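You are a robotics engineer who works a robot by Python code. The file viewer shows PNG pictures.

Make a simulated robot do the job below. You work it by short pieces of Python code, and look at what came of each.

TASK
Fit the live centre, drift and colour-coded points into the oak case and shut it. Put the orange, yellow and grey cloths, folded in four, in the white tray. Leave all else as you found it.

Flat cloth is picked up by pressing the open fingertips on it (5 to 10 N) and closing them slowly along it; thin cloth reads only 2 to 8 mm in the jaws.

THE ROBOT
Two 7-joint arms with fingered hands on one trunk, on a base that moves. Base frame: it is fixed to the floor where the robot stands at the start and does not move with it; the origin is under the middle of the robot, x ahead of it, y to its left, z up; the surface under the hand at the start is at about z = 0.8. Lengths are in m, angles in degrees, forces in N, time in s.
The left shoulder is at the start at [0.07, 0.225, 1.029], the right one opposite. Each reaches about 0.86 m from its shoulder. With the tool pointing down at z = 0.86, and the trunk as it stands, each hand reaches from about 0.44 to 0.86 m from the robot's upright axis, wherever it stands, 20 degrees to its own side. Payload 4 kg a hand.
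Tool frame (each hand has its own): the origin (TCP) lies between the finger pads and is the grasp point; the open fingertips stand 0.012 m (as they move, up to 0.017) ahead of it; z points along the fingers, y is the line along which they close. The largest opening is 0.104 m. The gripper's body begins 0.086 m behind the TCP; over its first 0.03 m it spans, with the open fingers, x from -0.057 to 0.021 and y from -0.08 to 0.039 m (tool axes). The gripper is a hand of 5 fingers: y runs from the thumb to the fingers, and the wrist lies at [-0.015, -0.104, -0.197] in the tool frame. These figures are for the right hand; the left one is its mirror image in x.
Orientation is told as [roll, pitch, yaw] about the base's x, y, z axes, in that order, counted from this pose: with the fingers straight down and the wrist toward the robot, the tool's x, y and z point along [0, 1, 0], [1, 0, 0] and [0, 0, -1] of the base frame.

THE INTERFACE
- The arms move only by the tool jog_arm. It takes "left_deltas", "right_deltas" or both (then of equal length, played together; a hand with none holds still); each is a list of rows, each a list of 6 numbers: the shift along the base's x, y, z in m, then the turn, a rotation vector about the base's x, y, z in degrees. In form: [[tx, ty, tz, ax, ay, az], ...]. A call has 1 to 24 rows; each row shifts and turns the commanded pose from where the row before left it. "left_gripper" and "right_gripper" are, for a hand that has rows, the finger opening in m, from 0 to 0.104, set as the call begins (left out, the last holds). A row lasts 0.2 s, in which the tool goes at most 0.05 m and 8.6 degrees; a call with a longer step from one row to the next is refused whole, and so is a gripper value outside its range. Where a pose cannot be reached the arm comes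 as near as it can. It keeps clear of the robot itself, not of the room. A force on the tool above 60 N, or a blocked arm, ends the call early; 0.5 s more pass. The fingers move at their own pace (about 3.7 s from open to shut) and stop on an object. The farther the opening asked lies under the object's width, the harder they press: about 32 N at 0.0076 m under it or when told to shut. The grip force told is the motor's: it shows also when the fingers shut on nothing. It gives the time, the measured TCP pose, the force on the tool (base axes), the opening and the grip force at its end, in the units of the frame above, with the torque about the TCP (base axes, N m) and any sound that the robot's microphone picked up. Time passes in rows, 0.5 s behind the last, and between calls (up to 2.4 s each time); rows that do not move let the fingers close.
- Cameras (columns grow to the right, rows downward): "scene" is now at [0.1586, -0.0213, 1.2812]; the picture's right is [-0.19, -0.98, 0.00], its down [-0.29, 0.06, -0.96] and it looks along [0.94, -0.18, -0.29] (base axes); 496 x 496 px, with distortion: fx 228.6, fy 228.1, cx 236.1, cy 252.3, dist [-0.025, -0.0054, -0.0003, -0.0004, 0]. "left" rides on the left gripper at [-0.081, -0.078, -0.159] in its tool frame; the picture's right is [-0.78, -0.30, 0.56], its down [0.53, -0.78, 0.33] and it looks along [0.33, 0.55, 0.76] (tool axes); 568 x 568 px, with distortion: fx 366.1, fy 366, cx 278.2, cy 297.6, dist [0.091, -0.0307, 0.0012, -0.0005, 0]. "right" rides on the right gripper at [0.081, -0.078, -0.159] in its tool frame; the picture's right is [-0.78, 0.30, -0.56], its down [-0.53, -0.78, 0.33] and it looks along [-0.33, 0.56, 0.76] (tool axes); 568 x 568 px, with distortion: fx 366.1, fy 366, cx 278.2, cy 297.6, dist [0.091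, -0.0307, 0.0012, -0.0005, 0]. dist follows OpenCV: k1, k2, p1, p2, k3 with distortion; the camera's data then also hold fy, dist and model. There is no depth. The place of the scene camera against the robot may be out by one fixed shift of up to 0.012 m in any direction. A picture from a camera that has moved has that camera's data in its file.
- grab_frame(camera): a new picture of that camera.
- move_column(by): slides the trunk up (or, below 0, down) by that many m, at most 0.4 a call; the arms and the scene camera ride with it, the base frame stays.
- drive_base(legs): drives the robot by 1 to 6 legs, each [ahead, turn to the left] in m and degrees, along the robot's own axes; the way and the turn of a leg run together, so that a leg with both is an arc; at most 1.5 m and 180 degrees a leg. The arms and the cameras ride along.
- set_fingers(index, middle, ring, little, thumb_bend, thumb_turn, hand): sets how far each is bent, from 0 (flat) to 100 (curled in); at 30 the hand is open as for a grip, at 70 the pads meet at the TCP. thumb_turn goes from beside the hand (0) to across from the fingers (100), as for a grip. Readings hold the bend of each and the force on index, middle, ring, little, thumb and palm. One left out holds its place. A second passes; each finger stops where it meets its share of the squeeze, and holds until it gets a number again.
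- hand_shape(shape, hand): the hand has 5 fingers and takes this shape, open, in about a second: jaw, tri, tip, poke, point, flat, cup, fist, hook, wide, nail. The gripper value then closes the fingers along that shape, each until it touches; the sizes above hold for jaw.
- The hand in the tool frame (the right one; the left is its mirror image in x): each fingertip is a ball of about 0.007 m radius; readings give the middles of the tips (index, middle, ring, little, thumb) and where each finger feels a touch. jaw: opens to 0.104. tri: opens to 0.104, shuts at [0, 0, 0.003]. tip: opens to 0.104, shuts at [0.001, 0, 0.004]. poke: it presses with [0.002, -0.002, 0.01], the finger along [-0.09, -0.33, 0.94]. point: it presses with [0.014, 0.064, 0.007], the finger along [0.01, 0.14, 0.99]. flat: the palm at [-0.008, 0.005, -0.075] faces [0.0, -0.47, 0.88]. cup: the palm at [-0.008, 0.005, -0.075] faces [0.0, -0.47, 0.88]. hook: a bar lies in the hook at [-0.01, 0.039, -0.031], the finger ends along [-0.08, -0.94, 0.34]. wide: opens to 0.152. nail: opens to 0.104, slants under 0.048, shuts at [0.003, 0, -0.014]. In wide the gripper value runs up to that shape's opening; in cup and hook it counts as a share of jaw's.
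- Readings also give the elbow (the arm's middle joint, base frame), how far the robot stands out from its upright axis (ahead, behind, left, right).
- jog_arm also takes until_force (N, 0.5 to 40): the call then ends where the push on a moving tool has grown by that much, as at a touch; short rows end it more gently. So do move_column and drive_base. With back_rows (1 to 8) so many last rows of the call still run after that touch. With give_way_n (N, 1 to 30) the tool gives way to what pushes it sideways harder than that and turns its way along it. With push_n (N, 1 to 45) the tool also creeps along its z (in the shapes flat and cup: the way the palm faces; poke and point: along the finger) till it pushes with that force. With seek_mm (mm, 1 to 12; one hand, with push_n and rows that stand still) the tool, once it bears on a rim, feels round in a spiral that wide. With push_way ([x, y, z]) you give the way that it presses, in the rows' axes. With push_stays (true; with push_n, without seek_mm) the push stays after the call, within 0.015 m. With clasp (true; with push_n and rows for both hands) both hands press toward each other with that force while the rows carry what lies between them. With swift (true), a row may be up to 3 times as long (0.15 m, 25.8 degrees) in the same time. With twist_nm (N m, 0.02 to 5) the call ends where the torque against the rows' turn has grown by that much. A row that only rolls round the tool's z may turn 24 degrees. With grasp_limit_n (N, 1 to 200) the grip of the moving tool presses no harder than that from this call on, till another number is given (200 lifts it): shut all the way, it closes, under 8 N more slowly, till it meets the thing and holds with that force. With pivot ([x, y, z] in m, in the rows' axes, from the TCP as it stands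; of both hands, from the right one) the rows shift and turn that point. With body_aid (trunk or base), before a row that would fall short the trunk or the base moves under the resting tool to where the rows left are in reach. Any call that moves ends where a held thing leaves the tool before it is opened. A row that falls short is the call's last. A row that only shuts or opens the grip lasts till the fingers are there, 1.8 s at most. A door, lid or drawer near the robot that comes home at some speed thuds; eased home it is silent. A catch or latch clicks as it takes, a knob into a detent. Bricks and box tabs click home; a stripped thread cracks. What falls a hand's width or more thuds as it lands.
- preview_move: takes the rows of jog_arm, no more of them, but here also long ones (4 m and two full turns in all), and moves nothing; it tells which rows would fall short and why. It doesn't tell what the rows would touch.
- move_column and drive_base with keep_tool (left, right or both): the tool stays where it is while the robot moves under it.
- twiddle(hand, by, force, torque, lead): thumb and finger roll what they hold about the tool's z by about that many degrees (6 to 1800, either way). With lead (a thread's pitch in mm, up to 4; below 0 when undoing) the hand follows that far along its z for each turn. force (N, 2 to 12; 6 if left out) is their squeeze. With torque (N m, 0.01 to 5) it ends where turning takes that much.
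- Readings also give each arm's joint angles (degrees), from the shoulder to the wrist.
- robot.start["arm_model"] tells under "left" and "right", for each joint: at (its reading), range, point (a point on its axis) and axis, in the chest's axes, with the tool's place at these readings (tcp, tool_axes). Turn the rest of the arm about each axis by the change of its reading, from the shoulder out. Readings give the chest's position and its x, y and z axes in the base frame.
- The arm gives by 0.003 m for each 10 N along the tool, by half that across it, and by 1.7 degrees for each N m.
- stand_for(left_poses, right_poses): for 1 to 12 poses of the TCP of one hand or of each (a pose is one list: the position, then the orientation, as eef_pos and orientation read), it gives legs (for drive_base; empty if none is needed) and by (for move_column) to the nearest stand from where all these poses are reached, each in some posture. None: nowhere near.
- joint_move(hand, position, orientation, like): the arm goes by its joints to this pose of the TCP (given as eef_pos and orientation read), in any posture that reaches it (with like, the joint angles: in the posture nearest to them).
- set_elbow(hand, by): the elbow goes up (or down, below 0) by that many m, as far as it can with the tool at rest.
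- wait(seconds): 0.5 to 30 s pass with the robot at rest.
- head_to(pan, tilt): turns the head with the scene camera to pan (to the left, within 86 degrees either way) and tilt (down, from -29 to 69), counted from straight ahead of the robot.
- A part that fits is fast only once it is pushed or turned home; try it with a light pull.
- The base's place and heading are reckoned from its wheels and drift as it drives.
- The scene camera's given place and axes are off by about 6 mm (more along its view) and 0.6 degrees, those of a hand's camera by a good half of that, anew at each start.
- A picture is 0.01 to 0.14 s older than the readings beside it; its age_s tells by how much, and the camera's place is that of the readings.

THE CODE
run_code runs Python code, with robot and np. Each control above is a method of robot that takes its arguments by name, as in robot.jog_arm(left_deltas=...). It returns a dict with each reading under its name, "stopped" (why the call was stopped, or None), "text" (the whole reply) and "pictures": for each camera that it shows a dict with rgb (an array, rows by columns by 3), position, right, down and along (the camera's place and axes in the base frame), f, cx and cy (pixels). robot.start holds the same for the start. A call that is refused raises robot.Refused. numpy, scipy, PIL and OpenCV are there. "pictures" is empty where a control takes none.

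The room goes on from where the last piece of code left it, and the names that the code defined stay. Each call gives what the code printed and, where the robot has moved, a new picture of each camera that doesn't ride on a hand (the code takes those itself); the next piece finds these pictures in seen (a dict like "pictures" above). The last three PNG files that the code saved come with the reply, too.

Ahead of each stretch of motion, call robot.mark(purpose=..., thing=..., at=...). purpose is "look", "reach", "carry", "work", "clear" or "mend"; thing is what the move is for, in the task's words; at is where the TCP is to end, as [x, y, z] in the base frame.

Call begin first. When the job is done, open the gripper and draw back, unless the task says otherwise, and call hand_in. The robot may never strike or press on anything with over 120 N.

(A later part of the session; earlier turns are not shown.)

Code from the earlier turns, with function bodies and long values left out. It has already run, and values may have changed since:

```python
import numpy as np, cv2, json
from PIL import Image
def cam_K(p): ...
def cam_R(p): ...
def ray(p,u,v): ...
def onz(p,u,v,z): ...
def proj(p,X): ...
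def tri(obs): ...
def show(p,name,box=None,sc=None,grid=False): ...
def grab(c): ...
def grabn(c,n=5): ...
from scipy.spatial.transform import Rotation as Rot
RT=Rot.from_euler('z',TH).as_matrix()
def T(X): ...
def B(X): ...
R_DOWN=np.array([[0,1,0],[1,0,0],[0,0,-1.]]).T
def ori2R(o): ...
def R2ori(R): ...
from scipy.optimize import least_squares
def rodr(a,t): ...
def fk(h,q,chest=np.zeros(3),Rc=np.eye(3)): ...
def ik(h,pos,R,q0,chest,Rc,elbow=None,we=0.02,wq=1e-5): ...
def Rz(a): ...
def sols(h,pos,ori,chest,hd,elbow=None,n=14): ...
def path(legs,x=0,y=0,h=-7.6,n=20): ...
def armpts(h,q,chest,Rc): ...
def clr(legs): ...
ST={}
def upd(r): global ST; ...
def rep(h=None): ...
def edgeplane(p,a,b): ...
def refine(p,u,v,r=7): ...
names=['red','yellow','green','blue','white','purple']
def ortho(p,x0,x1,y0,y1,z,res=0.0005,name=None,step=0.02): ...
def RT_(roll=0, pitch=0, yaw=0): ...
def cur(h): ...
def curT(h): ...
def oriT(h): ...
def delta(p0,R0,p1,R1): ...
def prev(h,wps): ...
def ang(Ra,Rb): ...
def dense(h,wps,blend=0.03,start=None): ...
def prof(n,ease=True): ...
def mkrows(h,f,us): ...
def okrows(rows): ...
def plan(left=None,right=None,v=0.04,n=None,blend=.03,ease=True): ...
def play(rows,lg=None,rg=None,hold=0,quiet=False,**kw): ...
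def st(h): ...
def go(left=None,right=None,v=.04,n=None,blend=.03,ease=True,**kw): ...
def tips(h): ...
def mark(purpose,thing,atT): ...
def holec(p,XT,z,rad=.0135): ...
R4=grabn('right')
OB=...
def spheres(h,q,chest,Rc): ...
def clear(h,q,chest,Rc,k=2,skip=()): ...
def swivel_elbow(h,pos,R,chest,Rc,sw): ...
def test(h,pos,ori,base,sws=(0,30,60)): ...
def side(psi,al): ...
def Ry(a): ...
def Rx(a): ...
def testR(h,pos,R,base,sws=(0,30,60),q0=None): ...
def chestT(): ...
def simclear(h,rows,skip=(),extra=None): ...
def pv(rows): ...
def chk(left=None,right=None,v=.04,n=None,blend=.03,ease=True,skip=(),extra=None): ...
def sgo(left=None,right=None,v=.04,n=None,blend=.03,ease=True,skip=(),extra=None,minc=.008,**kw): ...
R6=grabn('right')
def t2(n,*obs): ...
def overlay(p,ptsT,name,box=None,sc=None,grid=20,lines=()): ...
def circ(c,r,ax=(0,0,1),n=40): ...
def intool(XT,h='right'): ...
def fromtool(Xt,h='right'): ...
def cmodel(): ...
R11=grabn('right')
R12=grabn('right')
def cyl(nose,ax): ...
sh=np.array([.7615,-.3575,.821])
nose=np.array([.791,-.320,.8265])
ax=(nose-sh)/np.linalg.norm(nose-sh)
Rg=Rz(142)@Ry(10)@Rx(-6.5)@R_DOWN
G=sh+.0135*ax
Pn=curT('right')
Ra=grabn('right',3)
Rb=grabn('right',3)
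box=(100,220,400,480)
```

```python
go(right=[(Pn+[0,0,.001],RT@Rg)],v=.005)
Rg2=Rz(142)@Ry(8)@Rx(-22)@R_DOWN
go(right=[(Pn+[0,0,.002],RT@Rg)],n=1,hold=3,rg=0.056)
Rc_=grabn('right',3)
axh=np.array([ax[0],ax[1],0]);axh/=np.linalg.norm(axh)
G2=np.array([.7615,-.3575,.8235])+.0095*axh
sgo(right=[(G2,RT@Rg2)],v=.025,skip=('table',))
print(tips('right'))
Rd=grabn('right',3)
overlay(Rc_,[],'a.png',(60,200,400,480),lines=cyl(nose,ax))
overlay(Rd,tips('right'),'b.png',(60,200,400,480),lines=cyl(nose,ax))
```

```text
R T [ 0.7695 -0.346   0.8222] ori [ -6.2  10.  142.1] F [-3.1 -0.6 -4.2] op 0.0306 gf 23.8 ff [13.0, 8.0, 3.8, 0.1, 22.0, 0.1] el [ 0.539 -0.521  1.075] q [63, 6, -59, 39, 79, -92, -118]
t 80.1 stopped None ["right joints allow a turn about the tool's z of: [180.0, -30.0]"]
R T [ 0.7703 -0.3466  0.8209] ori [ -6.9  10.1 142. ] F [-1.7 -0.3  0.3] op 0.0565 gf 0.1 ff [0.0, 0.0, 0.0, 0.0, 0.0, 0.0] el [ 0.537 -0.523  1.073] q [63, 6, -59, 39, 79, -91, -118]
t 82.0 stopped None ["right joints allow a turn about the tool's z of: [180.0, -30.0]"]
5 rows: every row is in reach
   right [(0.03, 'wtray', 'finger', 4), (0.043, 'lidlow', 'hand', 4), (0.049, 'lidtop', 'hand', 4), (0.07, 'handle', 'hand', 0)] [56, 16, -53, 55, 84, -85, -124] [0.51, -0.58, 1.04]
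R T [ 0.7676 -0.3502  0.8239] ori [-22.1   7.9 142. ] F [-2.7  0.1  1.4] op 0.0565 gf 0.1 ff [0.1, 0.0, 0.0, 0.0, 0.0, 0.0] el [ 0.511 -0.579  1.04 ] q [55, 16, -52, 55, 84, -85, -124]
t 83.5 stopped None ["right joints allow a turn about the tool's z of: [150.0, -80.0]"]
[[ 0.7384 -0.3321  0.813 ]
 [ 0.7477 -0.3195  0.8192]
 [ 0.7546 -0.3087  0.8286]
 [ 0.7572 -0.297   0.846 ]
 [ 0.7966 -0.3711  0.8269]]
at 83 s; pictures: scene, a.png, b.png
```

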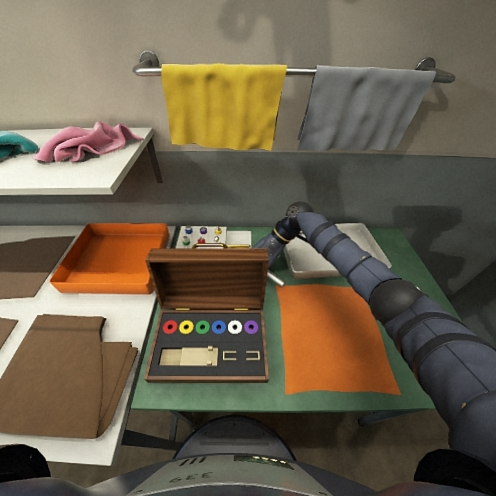

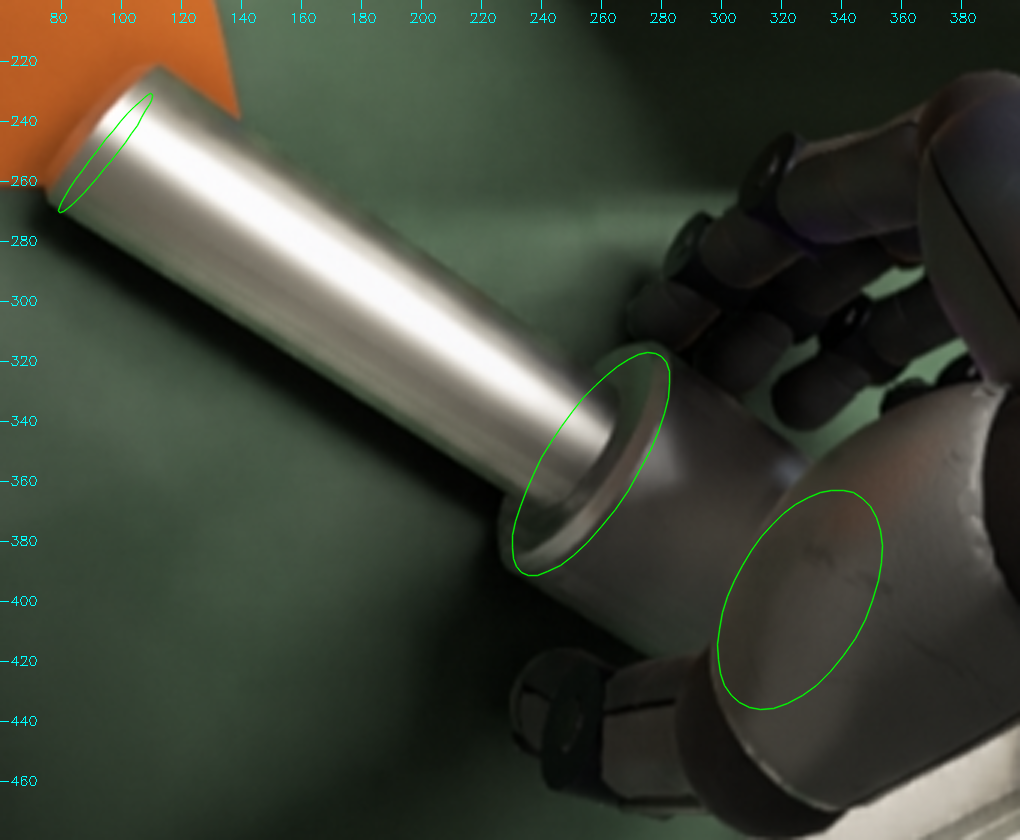

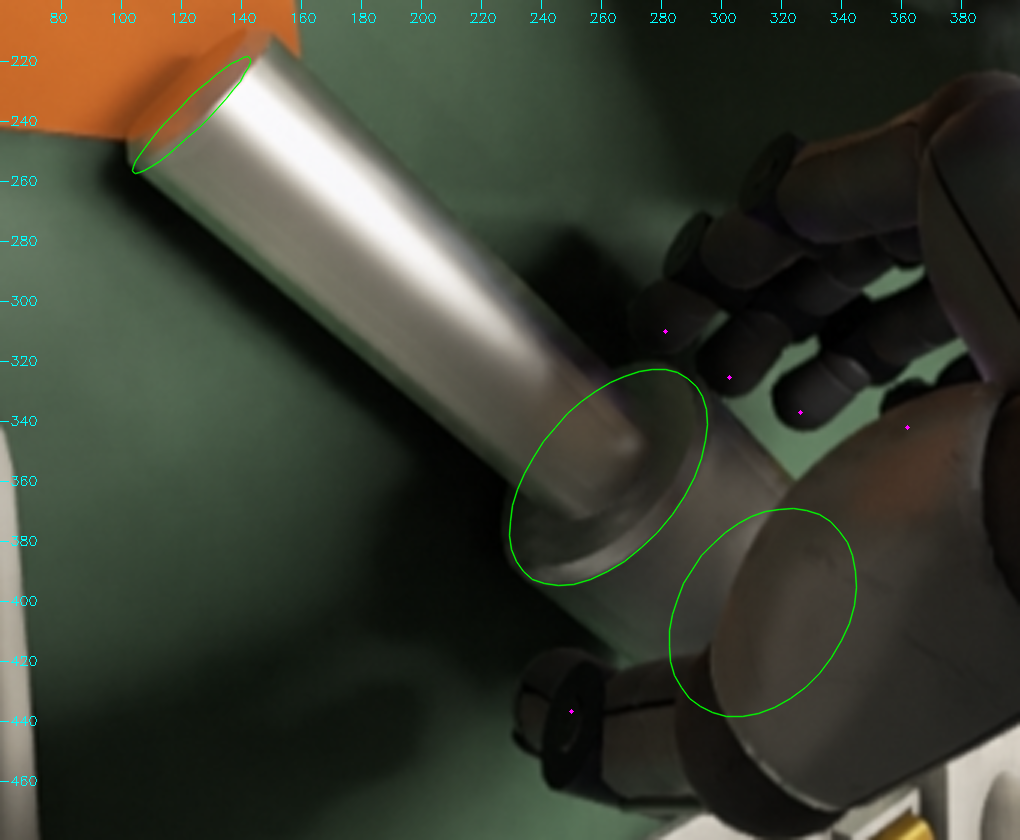

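```python
G3=G2-.001*axh
go(right=[(G3,RT@Rg2)],n=1,hold=5,rg=0.0)
print(np.array(ST['right_fingertips']),ST.get('right_touch'))
Ra=grabn('right',3)
go(right=[(G3+[0,0,.014],RT@Rg2)],v=.005,hold=3)
print(np.array(ST['right_fingertips']),ST.get('right_touch'))
Rb=grabn('right',3)
def side2(ps,box,sc=2.2,name='a.png'):
    Image.fromarray(np.hstack([cv2.resize(np.ascontiguousarray(p['rgb'][box[1]:box[3],box[0]:box[2]]),None,fx=sc,fy=sc,interpolation=cv2.INTER_CUBIC) for p in ps])).save(name)
side2((Ra,Rb),(70,170,400,480))
```

```text
R T [ 0.7674 -0.3512  0.8235] ori [-22.2   7.9 142. ] F [1.  0.6 0.4] op 0.0306 gf 32.5 ff [16.3, 8.8, 4.8, 0.0, 31.8, 0.0] el [ 0.511 -0.58   1.04 ] q [55, 16, -52, 55, 83, -85, -124]
t 85.1 stopped None ["right joints allow a turn about the tool's z of: [150.0, -80.0]"]
[[ 0.0069  0.0226  0.004 ]
 [-0.0112  0.0233  0.004 ]
 [-0.0264  0.0217 -0.0001]
 [-0.0428  0.0193 -0.0132]
 [ 0.0017 -0.0288  0.0032]] [[0.007, 0.0186, 0.0027], [-0.0102, 0.0198, 0.0036], [-0.0265, 0.0172, 0.0023], None, [0.0006, -0.0243, 0.0023]]
R T [ 0.7657 -0.3502  0.8381] ori [-21.8   8.  142.1] F [-1.7 -0.1 -8.2] op 0.0295 gf 32.1 ff [17.4, 9.9, 5.1, 0.1, 31.4, 0.0] el [ 0.512 -0.584  1.043] q [56, 17, -52, 58, 84, -87, -122]
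t 87.1 stopped None ["right joints allow a turn about the tool's z of: [150.0, -80.0]"]
[[ 0.0065  0.0243  0.0034]
 [-0.0112  0.0233  0.004 ]
 [-0.0264  0.0217 -0.0001]
 [-0.0428  0.0193 -0.0132]
 [ 0.0028 -0.0281  0.0035]] [[0.0068, 0.0197, 0.0029], [-0.0097, 0.0195, 0.0057], [-0.0257, 0.0166, 0.0025], None, [0.0014, -0.0242, 0.0023]]
at 87 s; pictures: scene, a.png
```

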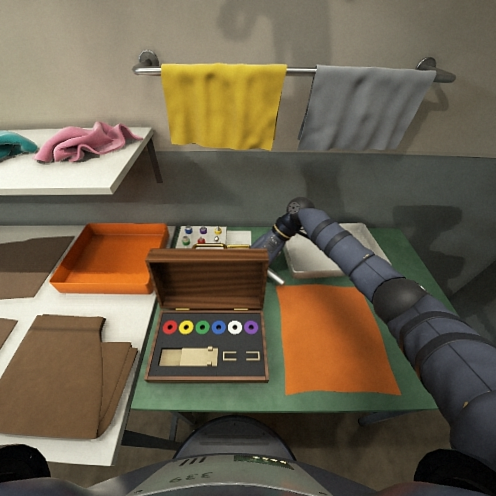

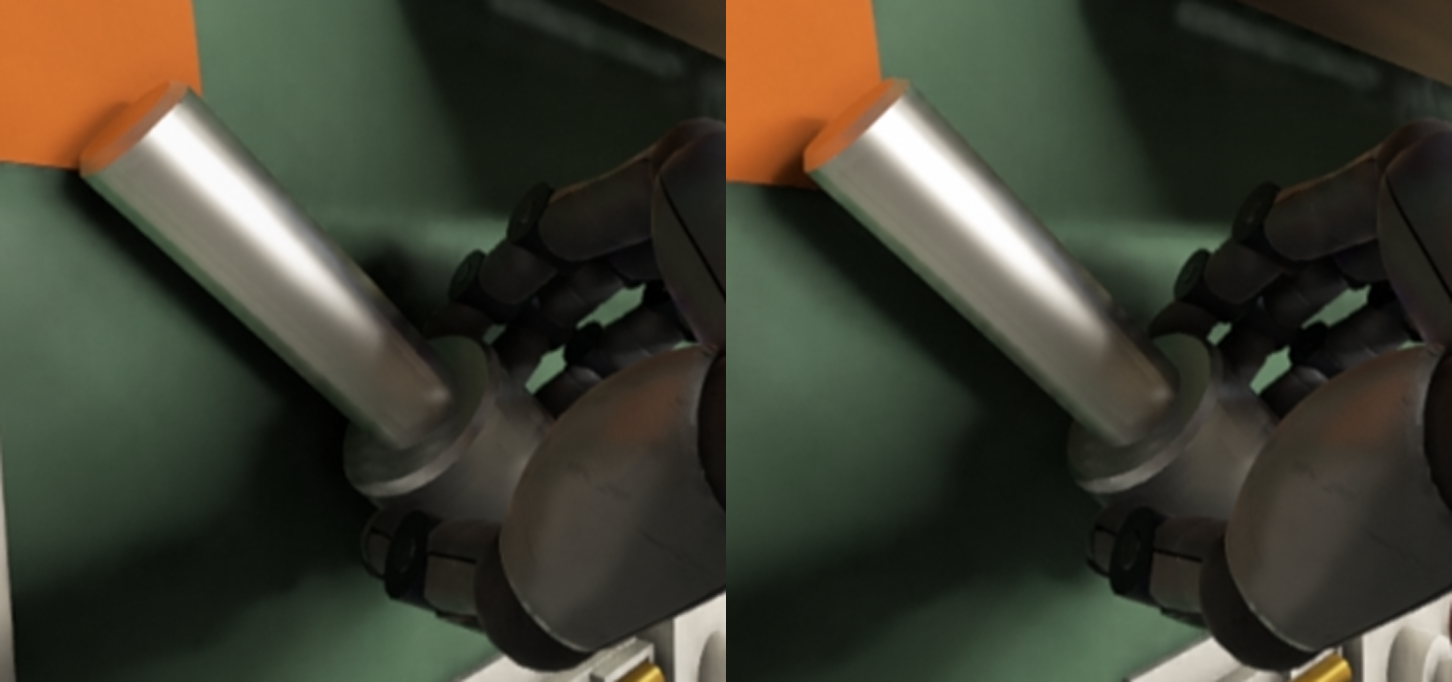

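```python
def fitpart(p,uv_sh,uv_end,ytool=-.002):
    def f(x):
        a=x[:3];d=x[3:]/np.linalg.norm(x[3:])
        return np.r_[proj(p,B(fromtool(a)))-uv_sh,proj(p,B(fromtool(a+.086*d)))-uv_end,(a[1]-ytool)*1000,(d[1])*100,np.linalg.norm(x[3:])-1]
    o=least_squares(f,[.01,0,0,.95,0,-.3]);return o.x[:3],o.x[3:]/np.linalg.norm(o.x[3:]),o.fun
uv_sh=(70+(1142-726)/2.2,170+418/2.2);uv_end=(70+(857-726)/2.2,170+126/2.2)
a,d,e=fitpart(Rb,uv_sh,uv_end);print(a,d,e.round(1));print('world dir',(RT.T@cur('right')[1])@d,fromtool(a))
C_sh=a;C_top=a+.086*d;C_nose=a-.048*d;Cd=d
overlay(Rb,tips('right'),'a.png',(70,170,400,480),lines=cmodel())
EXC=np.array([[*(C_nose*.7+C_sh*.3),.023],[*(C_sh*.7+C_nose*.3),.023],[*(C_top*.9+C_sh*.1),.012]])
OB['case']=([.43,-.355,.8],[.60,-.068,.836])
def Rcar(y,r=-22,p=8): return RT@Rz(y)@Ry(p)@Rx(r)@R_DOWN
W=[([.765,-.36,.885],Rcar(142)),([.70,-.46,.885],Rcar(150)),([.56,-.46,.885],Rcar(165)),([.485,-.38,.885],Rcar(175)),([.478,-.145,.885],Rcar(181.4))]
chk(right=W,v=.03,blend=.04,extra=EXC,skip=('table',));
```

```text
[ 0.0129 -0.0037 -0.0064] [ 0.9156  0.0063 -0.4021] [ 0.  -1.4  0.2  0.5 -1.7  0.6 -0. ]
world dir [-0.6225 -0.7819  0.0321] [ 0.7596 -0.3638  0.8398]
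24 rows: every row is in reach
   right [(0.009, 'wtray', 'held', 0), (0.018, 'lidtop', 'hand', 2), (0.027, 'case', 'held', 23), (0.036, 'lidlow', 'hand', 2)] [47, 1, -68, 96, 80, -96, -103] [0.49, -0.49, 0.99]
at 87 s; pictures: scene, a.png
```

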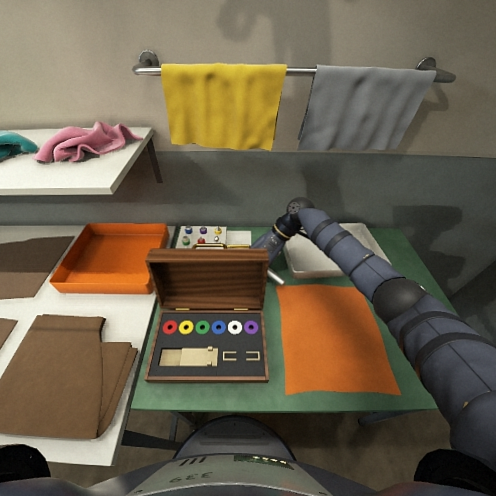

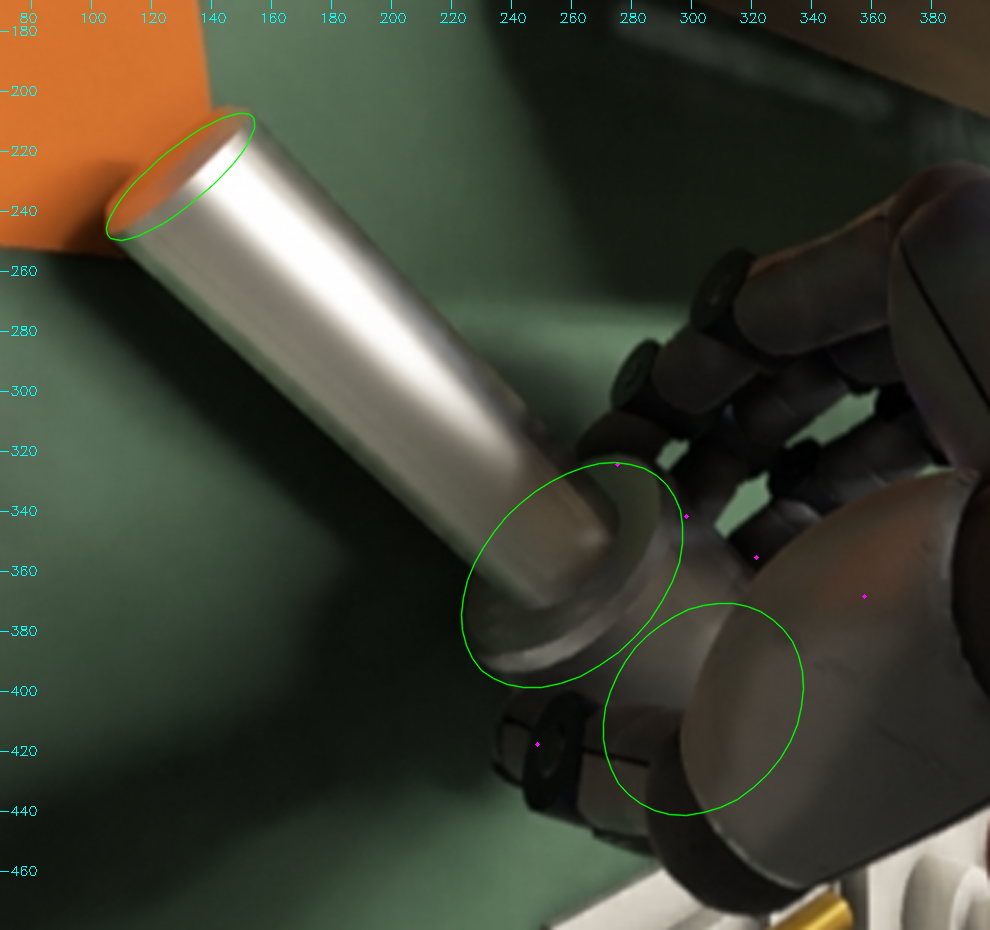

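```python
mark('carry','live centre',[.478,-.14,.843])
W[0]=([.767,-.355,.885],Rcar(142));W[1]=([.715,-.46,.885],Rcar(148))
sgo(right=W[:3],v=.025,blend=.03,extra=EXC,skip=('table',),minc=.005)
Rb2=grabn('right',3);print(np.array(ST['right_fingertips']))
side2((Rb,Rb2),(70,170,400,480))
```

```text
15 rows: every row is in reach
   right [(0.007, 'wtray', 'held', 0), (0.02, 'lidtop', 'hand', 2), (0.038, 'lidlow', 'hand', 3), (0.046, 'post', 'upper', 14)] [38, 50, -46, 110, 96, -96, -123] [0.39, -0.75, 1.04]
R T [ 0.5603 -0.4603  0.8852] ori [-22.1   8.  165. ] F [-1.2  0.4 -7.5] op 0.0288 gf 32.4 ff [16.3, 10.8, 5.7, 0.0, 31.1, 0.0] el [ 0.393 -0.748  1.047] q [39, 50, -47, 110, 96, -96, -123]
t 90.6 stopped None ["right joints allow a turn about the tool's z of: [100.0, -130.0]"]
[[ 0.004   0.0239  0.004 ]
 [-0.0112  0.0233  0.004 ]
 [-0.0264  0.0217 -0.0001]
 [-0.0428  0.0193 -0.0132]
 [ 0.0012 -0.0272  0.0029]]
at 91 s; pictures: scene, a.png
```

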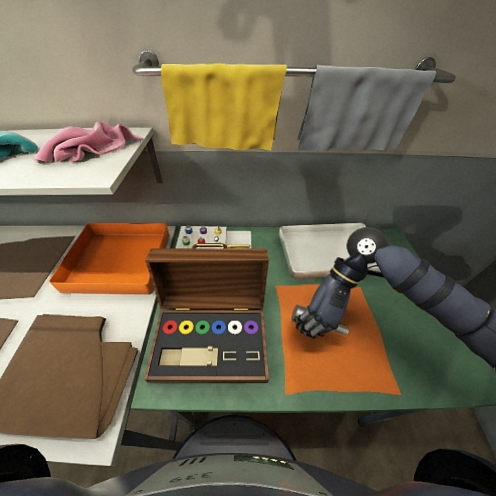

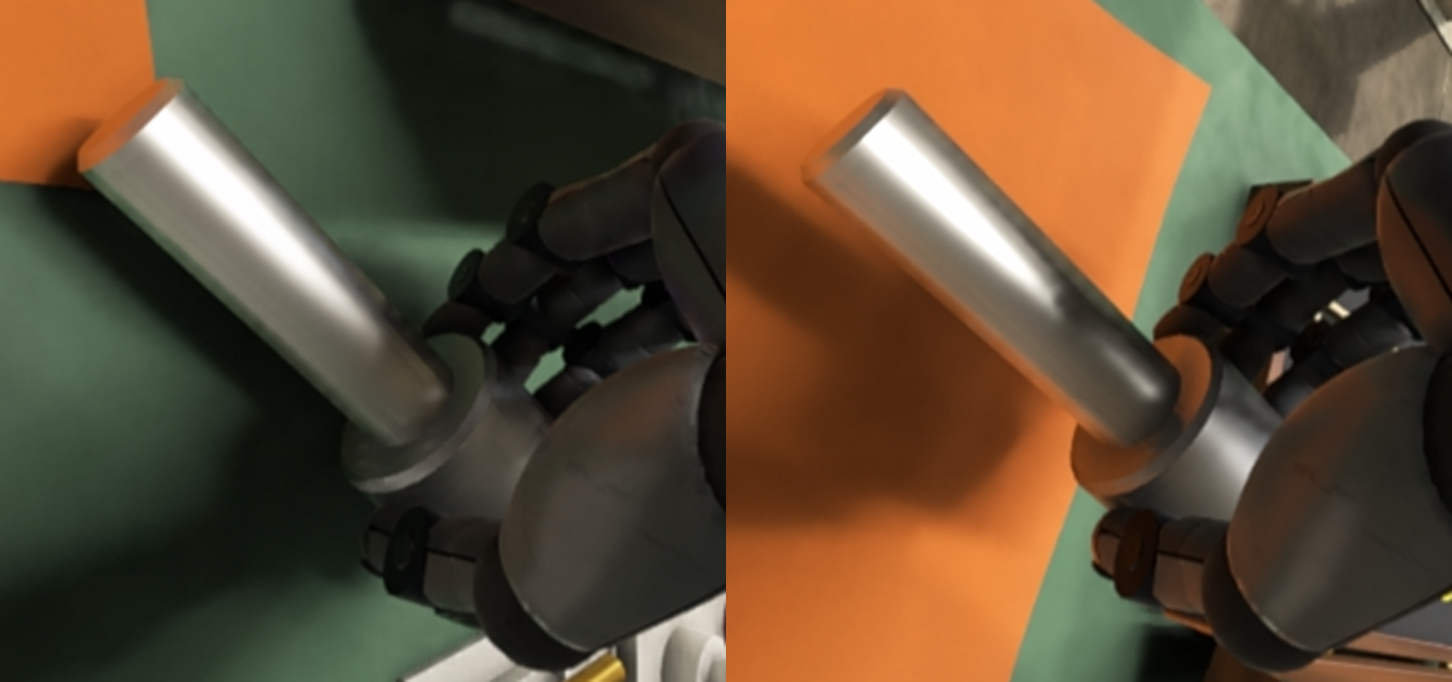

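```python
sgo(right=[([.50,-.385,.885],Rcar(175)),([.480,-.25,.883],Rcar(181.4)),([.478,-.14,.872],Rcar(181.4))],v=.028,blend=.04,extra=EXC,skip=('table',),minc=.005)
Rb3=grabn('right',4);S15=grabn('scene',6);print(np.array(ST['right_fingertips']))
show(Rb3,'a.png',grid=20);show(S15,'b.png',(130,290,290,400),grid=10)
```

```text
14 rows: every row is in reach
   right [(0.014, 'case', 'held', 13), (0.037, 'lidlow', 'cam', 13), (0.047, 'post', 'upper', 0), (0.055, 'lidtop', 'cam', 9)] [47, 1, -69, 94, 79, -94, -105] [0.48, -0.49, 0.99]
R T [ 0.4778 -0.1393  0.8713] ori [ -21.8    8.3 -178.8] F [-1.1  0.4 -8.5] op 0.0288 gf 31.8 ff [16.5, 10.6, 4.8, 0.0, 30.2, 0.0] el [ 0.493 -0.494  1.002] q [49, 2, -72, 94, 81, -91, -104]
t 93.9 stopped None ["right joints allow a turn about the tool's z of: [150.0, -130.0]"]
[[ 0.0065  0.0248  0.0044]
 [-0.0108  0.0248  0.0035]
 [-0.0284  0.0221  0.    ]
 [-0.0428  0.0193 -0.0132]
 [-0.0008 -0.0285  0.0036]]
at 94 s; pictures: scene, a.png, b.png
```

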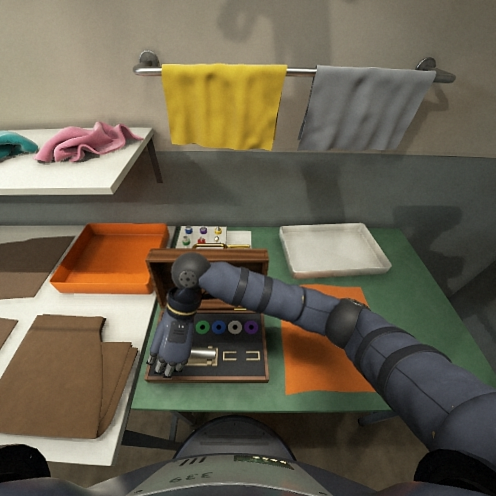

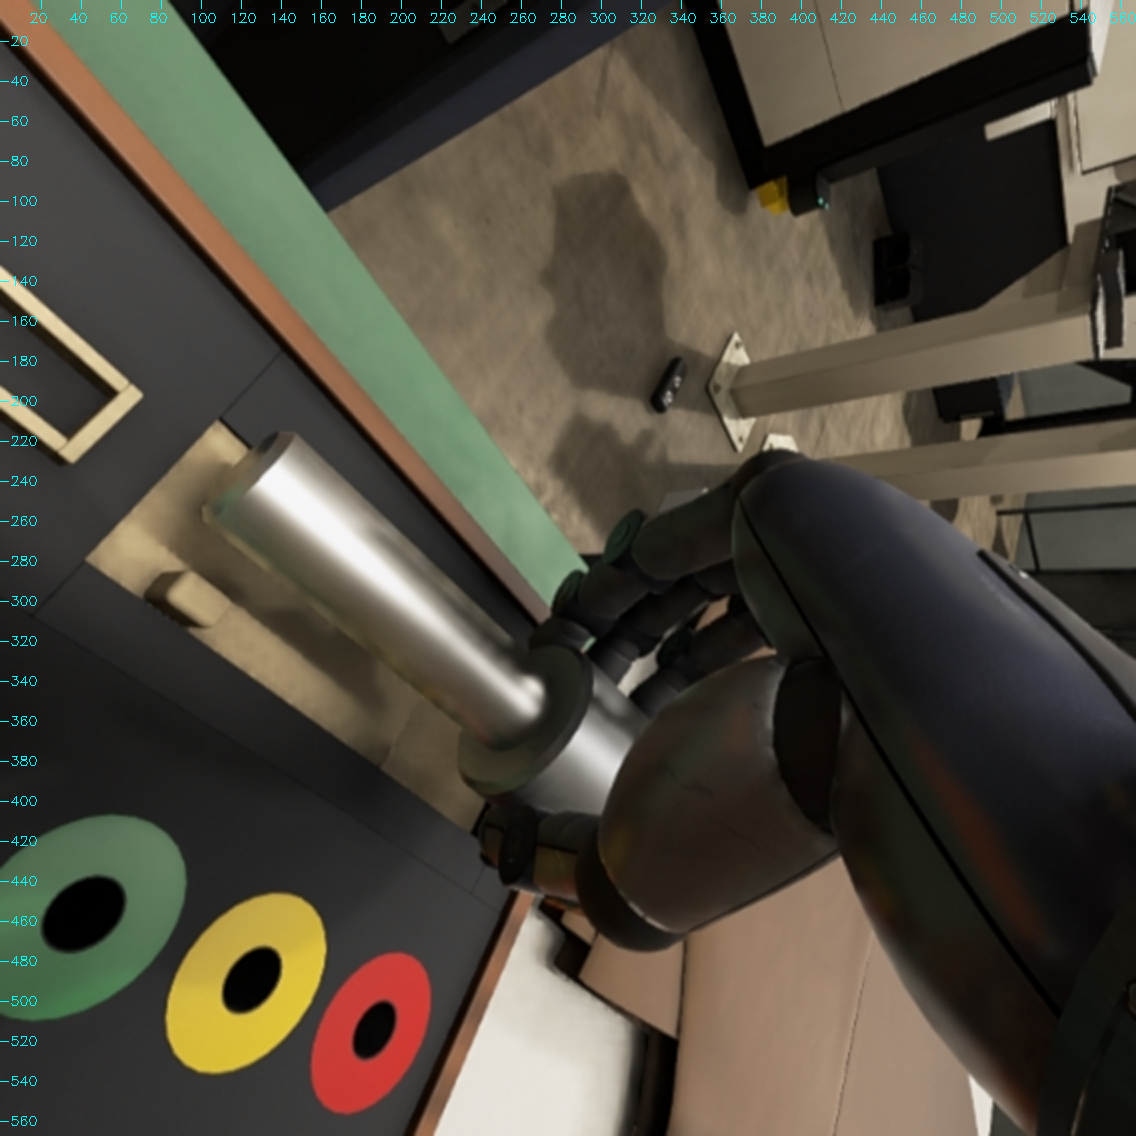

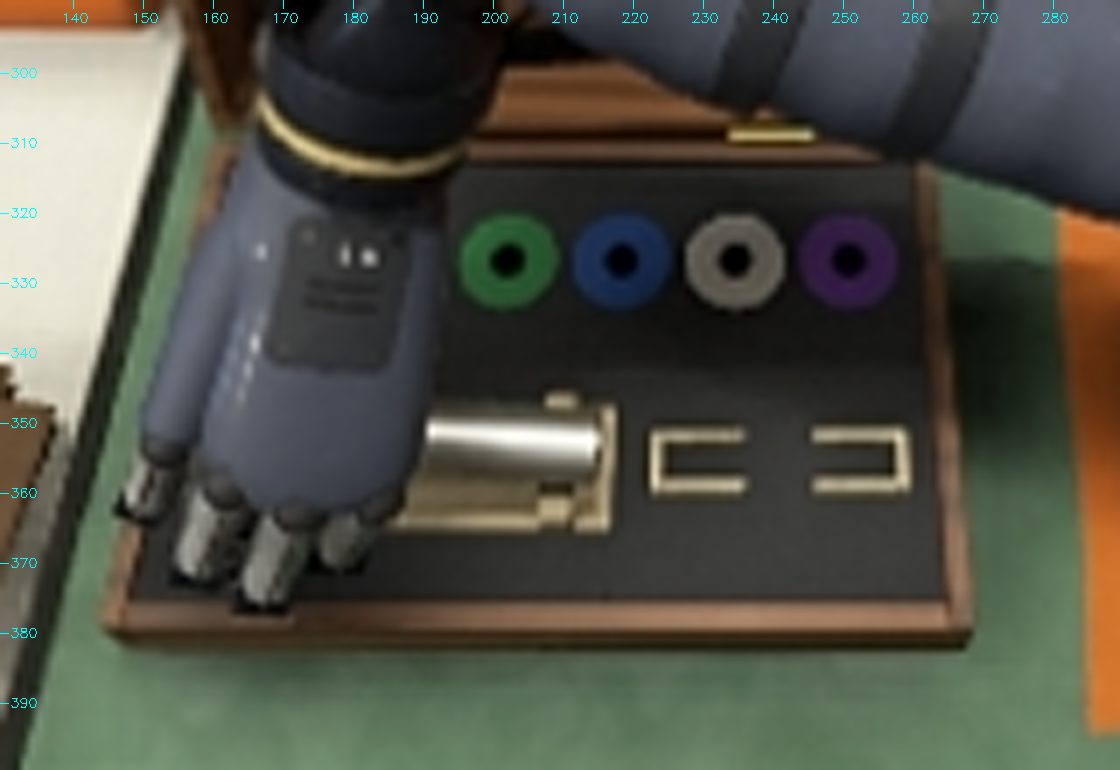

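```python
ortho(Rb3,.42,.60,-.30,-.06,.831,res=.0002,name='a.png',step=.01)
ortho(R4,.42,.60,-.36,-.06,.831,res=.00022,name='b.png',step=.01)
HR={n:holec(R4,[.555,-.103-.0427*i],.831)[0] for i,n in enumerate(names)}
for n in names[:3]:
    a,_=holec(Rb3,HR[n],.831);print(n,a,HR[n],T(tri([(R4,*proj(R4,B(HR[n]))),(Rb3,*proj(Rb3,B(a)))])[0]))
off=[]
for n in names[2:]:
    a,_=holec(S15,HR[n],.831);off.append(HR[n]-a);print(n,HR[n]-a)
Sx=dict(S15);Sx['position']=np.array(S15['position'])+B(np.mean(off,0))
e=t2('end',(Rb3,121,236),(Sx,214.8,353.8))
show(Rb3,'c.png',(80,190,340,430),grid=10)
```

```text
red [ 0.5533 -0.1073  0.831 ] [ 0.5545 -0.1035  0.831 ] [ 0.5543 -0.1041  0.8295]
yellow [ 0.5544 -0.15    0.831 ] [ 0.5556 -0.1465  0.831 ] [ 0.5554 -0.1474  0.8294]
green [ 0.5556 -0.1927  0.831 ] [ 0.5566 -0.1895  0.831 ] [ 0.5566 -0.1906  0.8295]
green [-0.0037 -0.0019  0.    ]
blue [-0.0033 -0.0019  0.    ]
white [-0.0031 -0.0021  0.    ]
purple [-0.0028 -0.0022  0.    ]
end [ 0.4793 -0.2328  0.8585] [0.0019, 0.0019]
at 94 s; pictures: a.png, b.png, c.png
```

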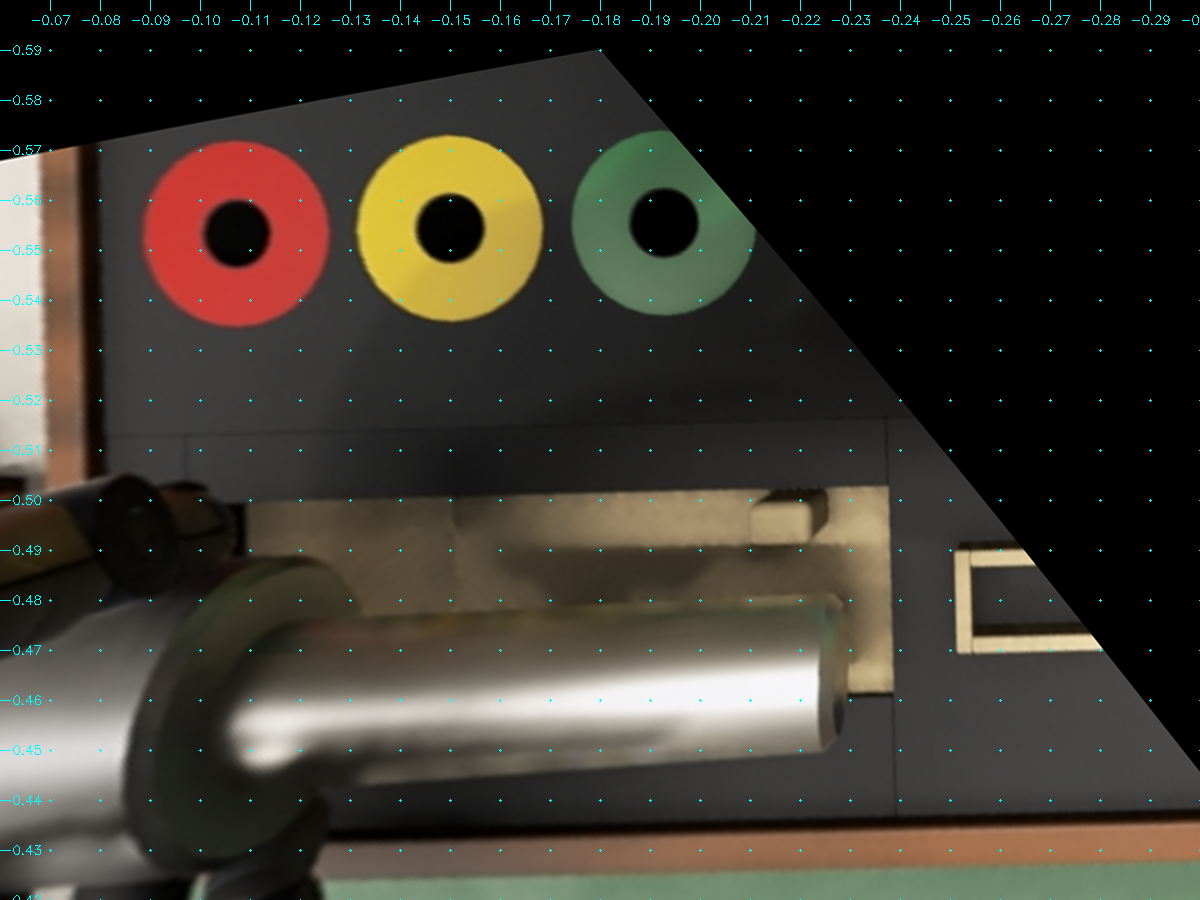

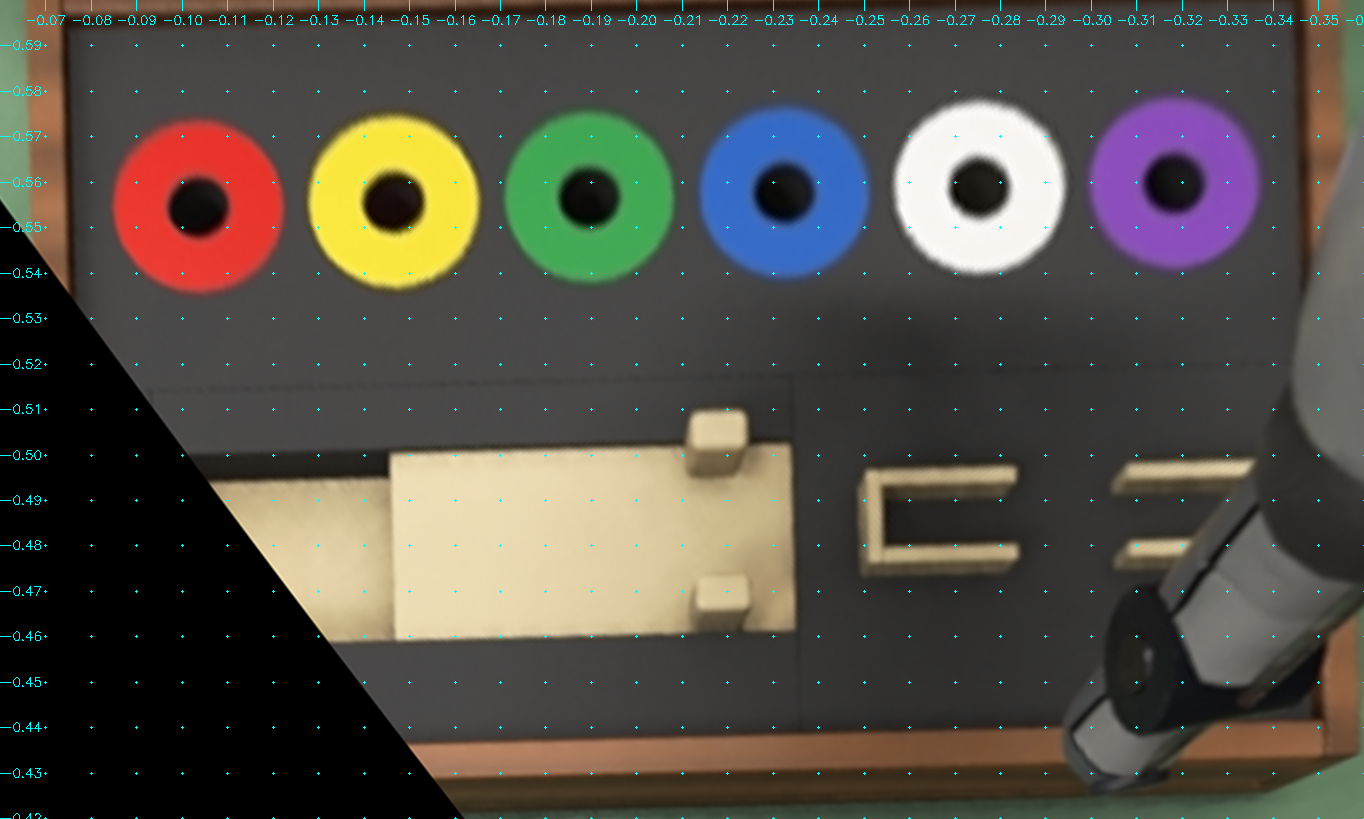

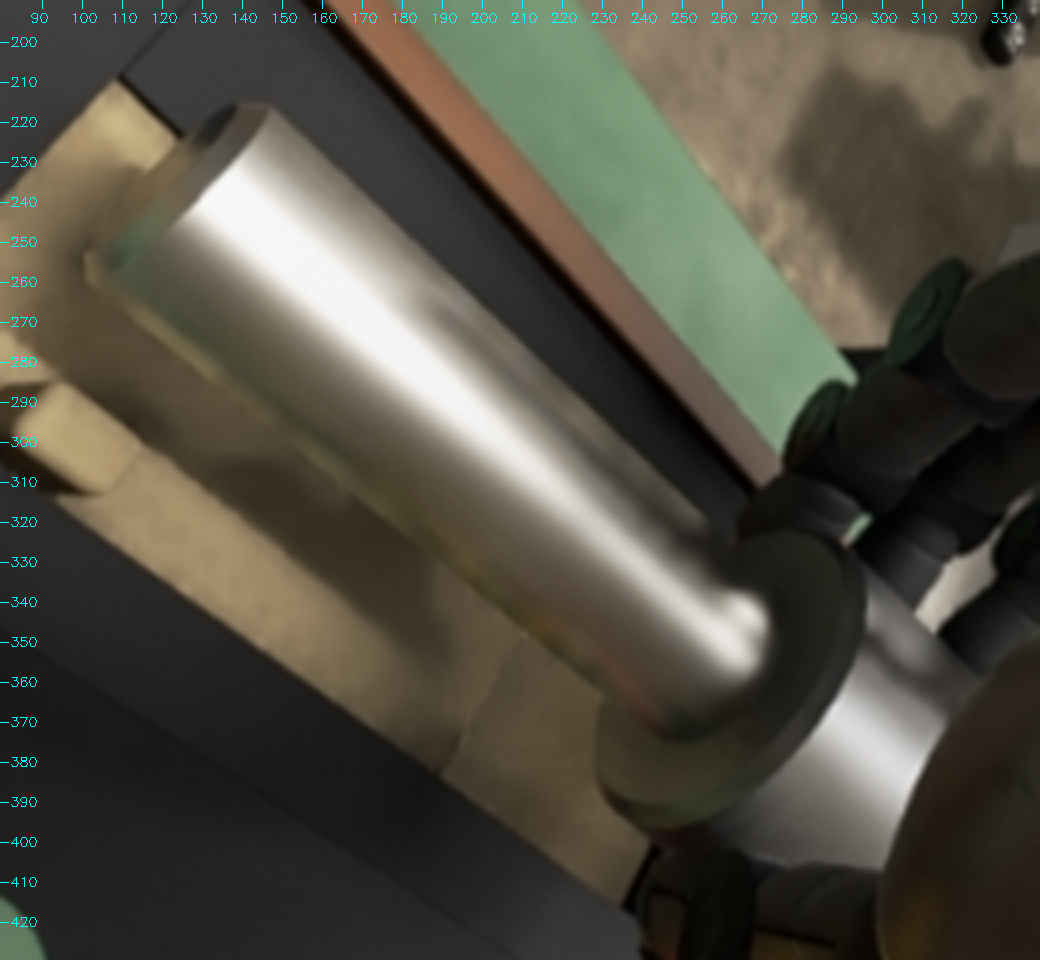

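```python
def f(x):
    a=x[:3];d=x[3:]/np.linalg.norm(x[3:]);E=fromtool(a+.086*d)
    return np.r_[proj(Rb3,B(fromtool(a)))-[262,360],proj(Rb3,B(E))-[121,236],proj(Sx,B(E))-[214.8,353.8],(a[1]+.002)*1500,(a[2]+.004)*300,np.linalg.norm(x[3:])-1]
o=least_squares(f,[.01,0,0,.95,0,-.3]);a=o.x[:3];d=o.x[3:]/np.linalg.norm(o.x[3:]);print(a,d,o.fun.round(1))
C_sh=a;C_top=a+.086*d;C_nose=a-.0475*d
print(fromtool(C_nose),fromtool(C_sh),fromtool(C_top))
overlay(Rb3,tips('right'),'a.png',(80,190,340,430),lines=cmodel())
Rnow=RT.T@cur('right')[1];dw=Rnow@d
dt=np.array([np.sin(np.radians(1.4)),-np.cos(np.radians(1.4)),-.03]);dt/=np.linalg.norm(dt)
v_=np.cross(dw,dt);Rpl=Rot.from_rotvec(v_/np.linalg.norm(v_)*np.arcsin(np.linalg.norm(v_))).as_matrix()@Rnow
Ppl=np.array([.4806,-.1445,.8295+.0115])-Rpl@a
print(Ppl,R2ori(Rpl),(np.array(ST['right_fingertips'])@Rpl.T+Ppl))
```

```text
[ 0.0096 -0.002  -0.0039] [ 0.9721  0.0556 -0.228 ] [ 0.   0.   0.1  0.2  1.5  0.5  0.   0.  -0. ]
[ 0.4806 -0.1027  0.879 ] [ 0.48   -0.1496  0.8716] [ 0.4789 -0.2345  0.8582]
[ 0.4781 -0.1344  0.8394] [ -14.4792    8.1881 -175.628 ] [[ 0.4548 -0.1414  0.83  ]
 [ 0.4528 -0.1249  0.8352]
 [ 0.4531 -0.1087  0.8433]
 [ 0.4528 -0.0981  0.8599]
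 [ 0.5065 -0.1305  0.8402]]
at 94 s; pictures: a.png
```

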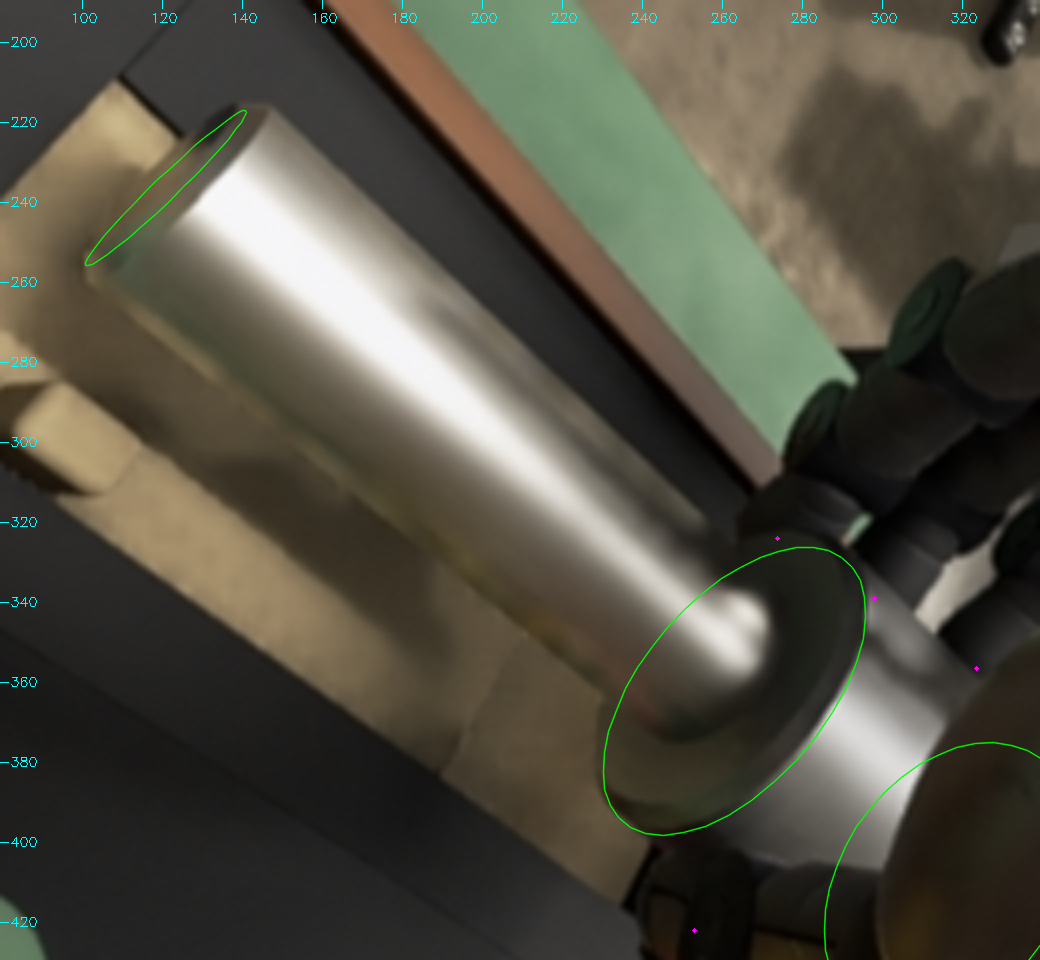

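```python
Rpl2=Rot.from_rotvec(dt*np.radians(6)).as_matrix()@Rpl
if R2ori(Rpl2)[1]>8: Rpl2=Rot.from_rotvec(-dt*np.radians(6)).as_matrix()@Rpl
Ppl=np.array([.4806,-.1445,.8295+.0115])-Rpl2@a;print(R2ori(Rpl2),Ppl)
sgo(right=[(Ppl+[0,0,.024],RT@Rpl2),(Ppl+[0,0,.016],RT@Rpl2)],v=.015,blend=.006,skip=('table','case'),minc=.005)
Rb4=grabn('right',3)
overlay(Rb4,tips('right'),'a.png',(60,170,340,440),lines=cmodel())
ortho(Rb4,.43,.53,-.26,-.08,.8295,res=.0002,name='b.png',step=.01);print(fromtool(C_nose),fromtool(C_sh),fromtool(C_top))
```

```text
[ -14.7992    2.1993 -175.4769] [ 0.4779 -0.1344  0.8396]
6 rows: every row is in reach
   right [(0.018, 'lidlow', 'cam', 5), (0.03, 'lidtop', 'fore', 5), (0.081, 'handle', 'fore', 5), (0.087, 'post', 'upper', 0)] [51, -4, -73, 82, 85, -97, -106] [0.5, -0.46, 1.01]
R T [ 0.4786 -0.1348  0.856 ] ori [ -15.2    2.3 -175.4] F [ 0.3  0.2 -9.2] op 0.0288 gf 31.9 ff [16.5, 10.0, 4.5, 0.0, 29.9, 0.0] el [ 0.512 -0.467  1.032] q [56, -3, -79, 83, 91, -91, -106]
t 95.5 stopped None ["right joints allow a turn about the tool's z of: [170.0, -100.0]"]
[ 0.4801 -0.0975  0.8591] [ 0.4813 -0.1449  0.8573] [ 0.4836 -0.2308  0.8541]
at 95 s; pictures: scene, a.png, b.png
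```

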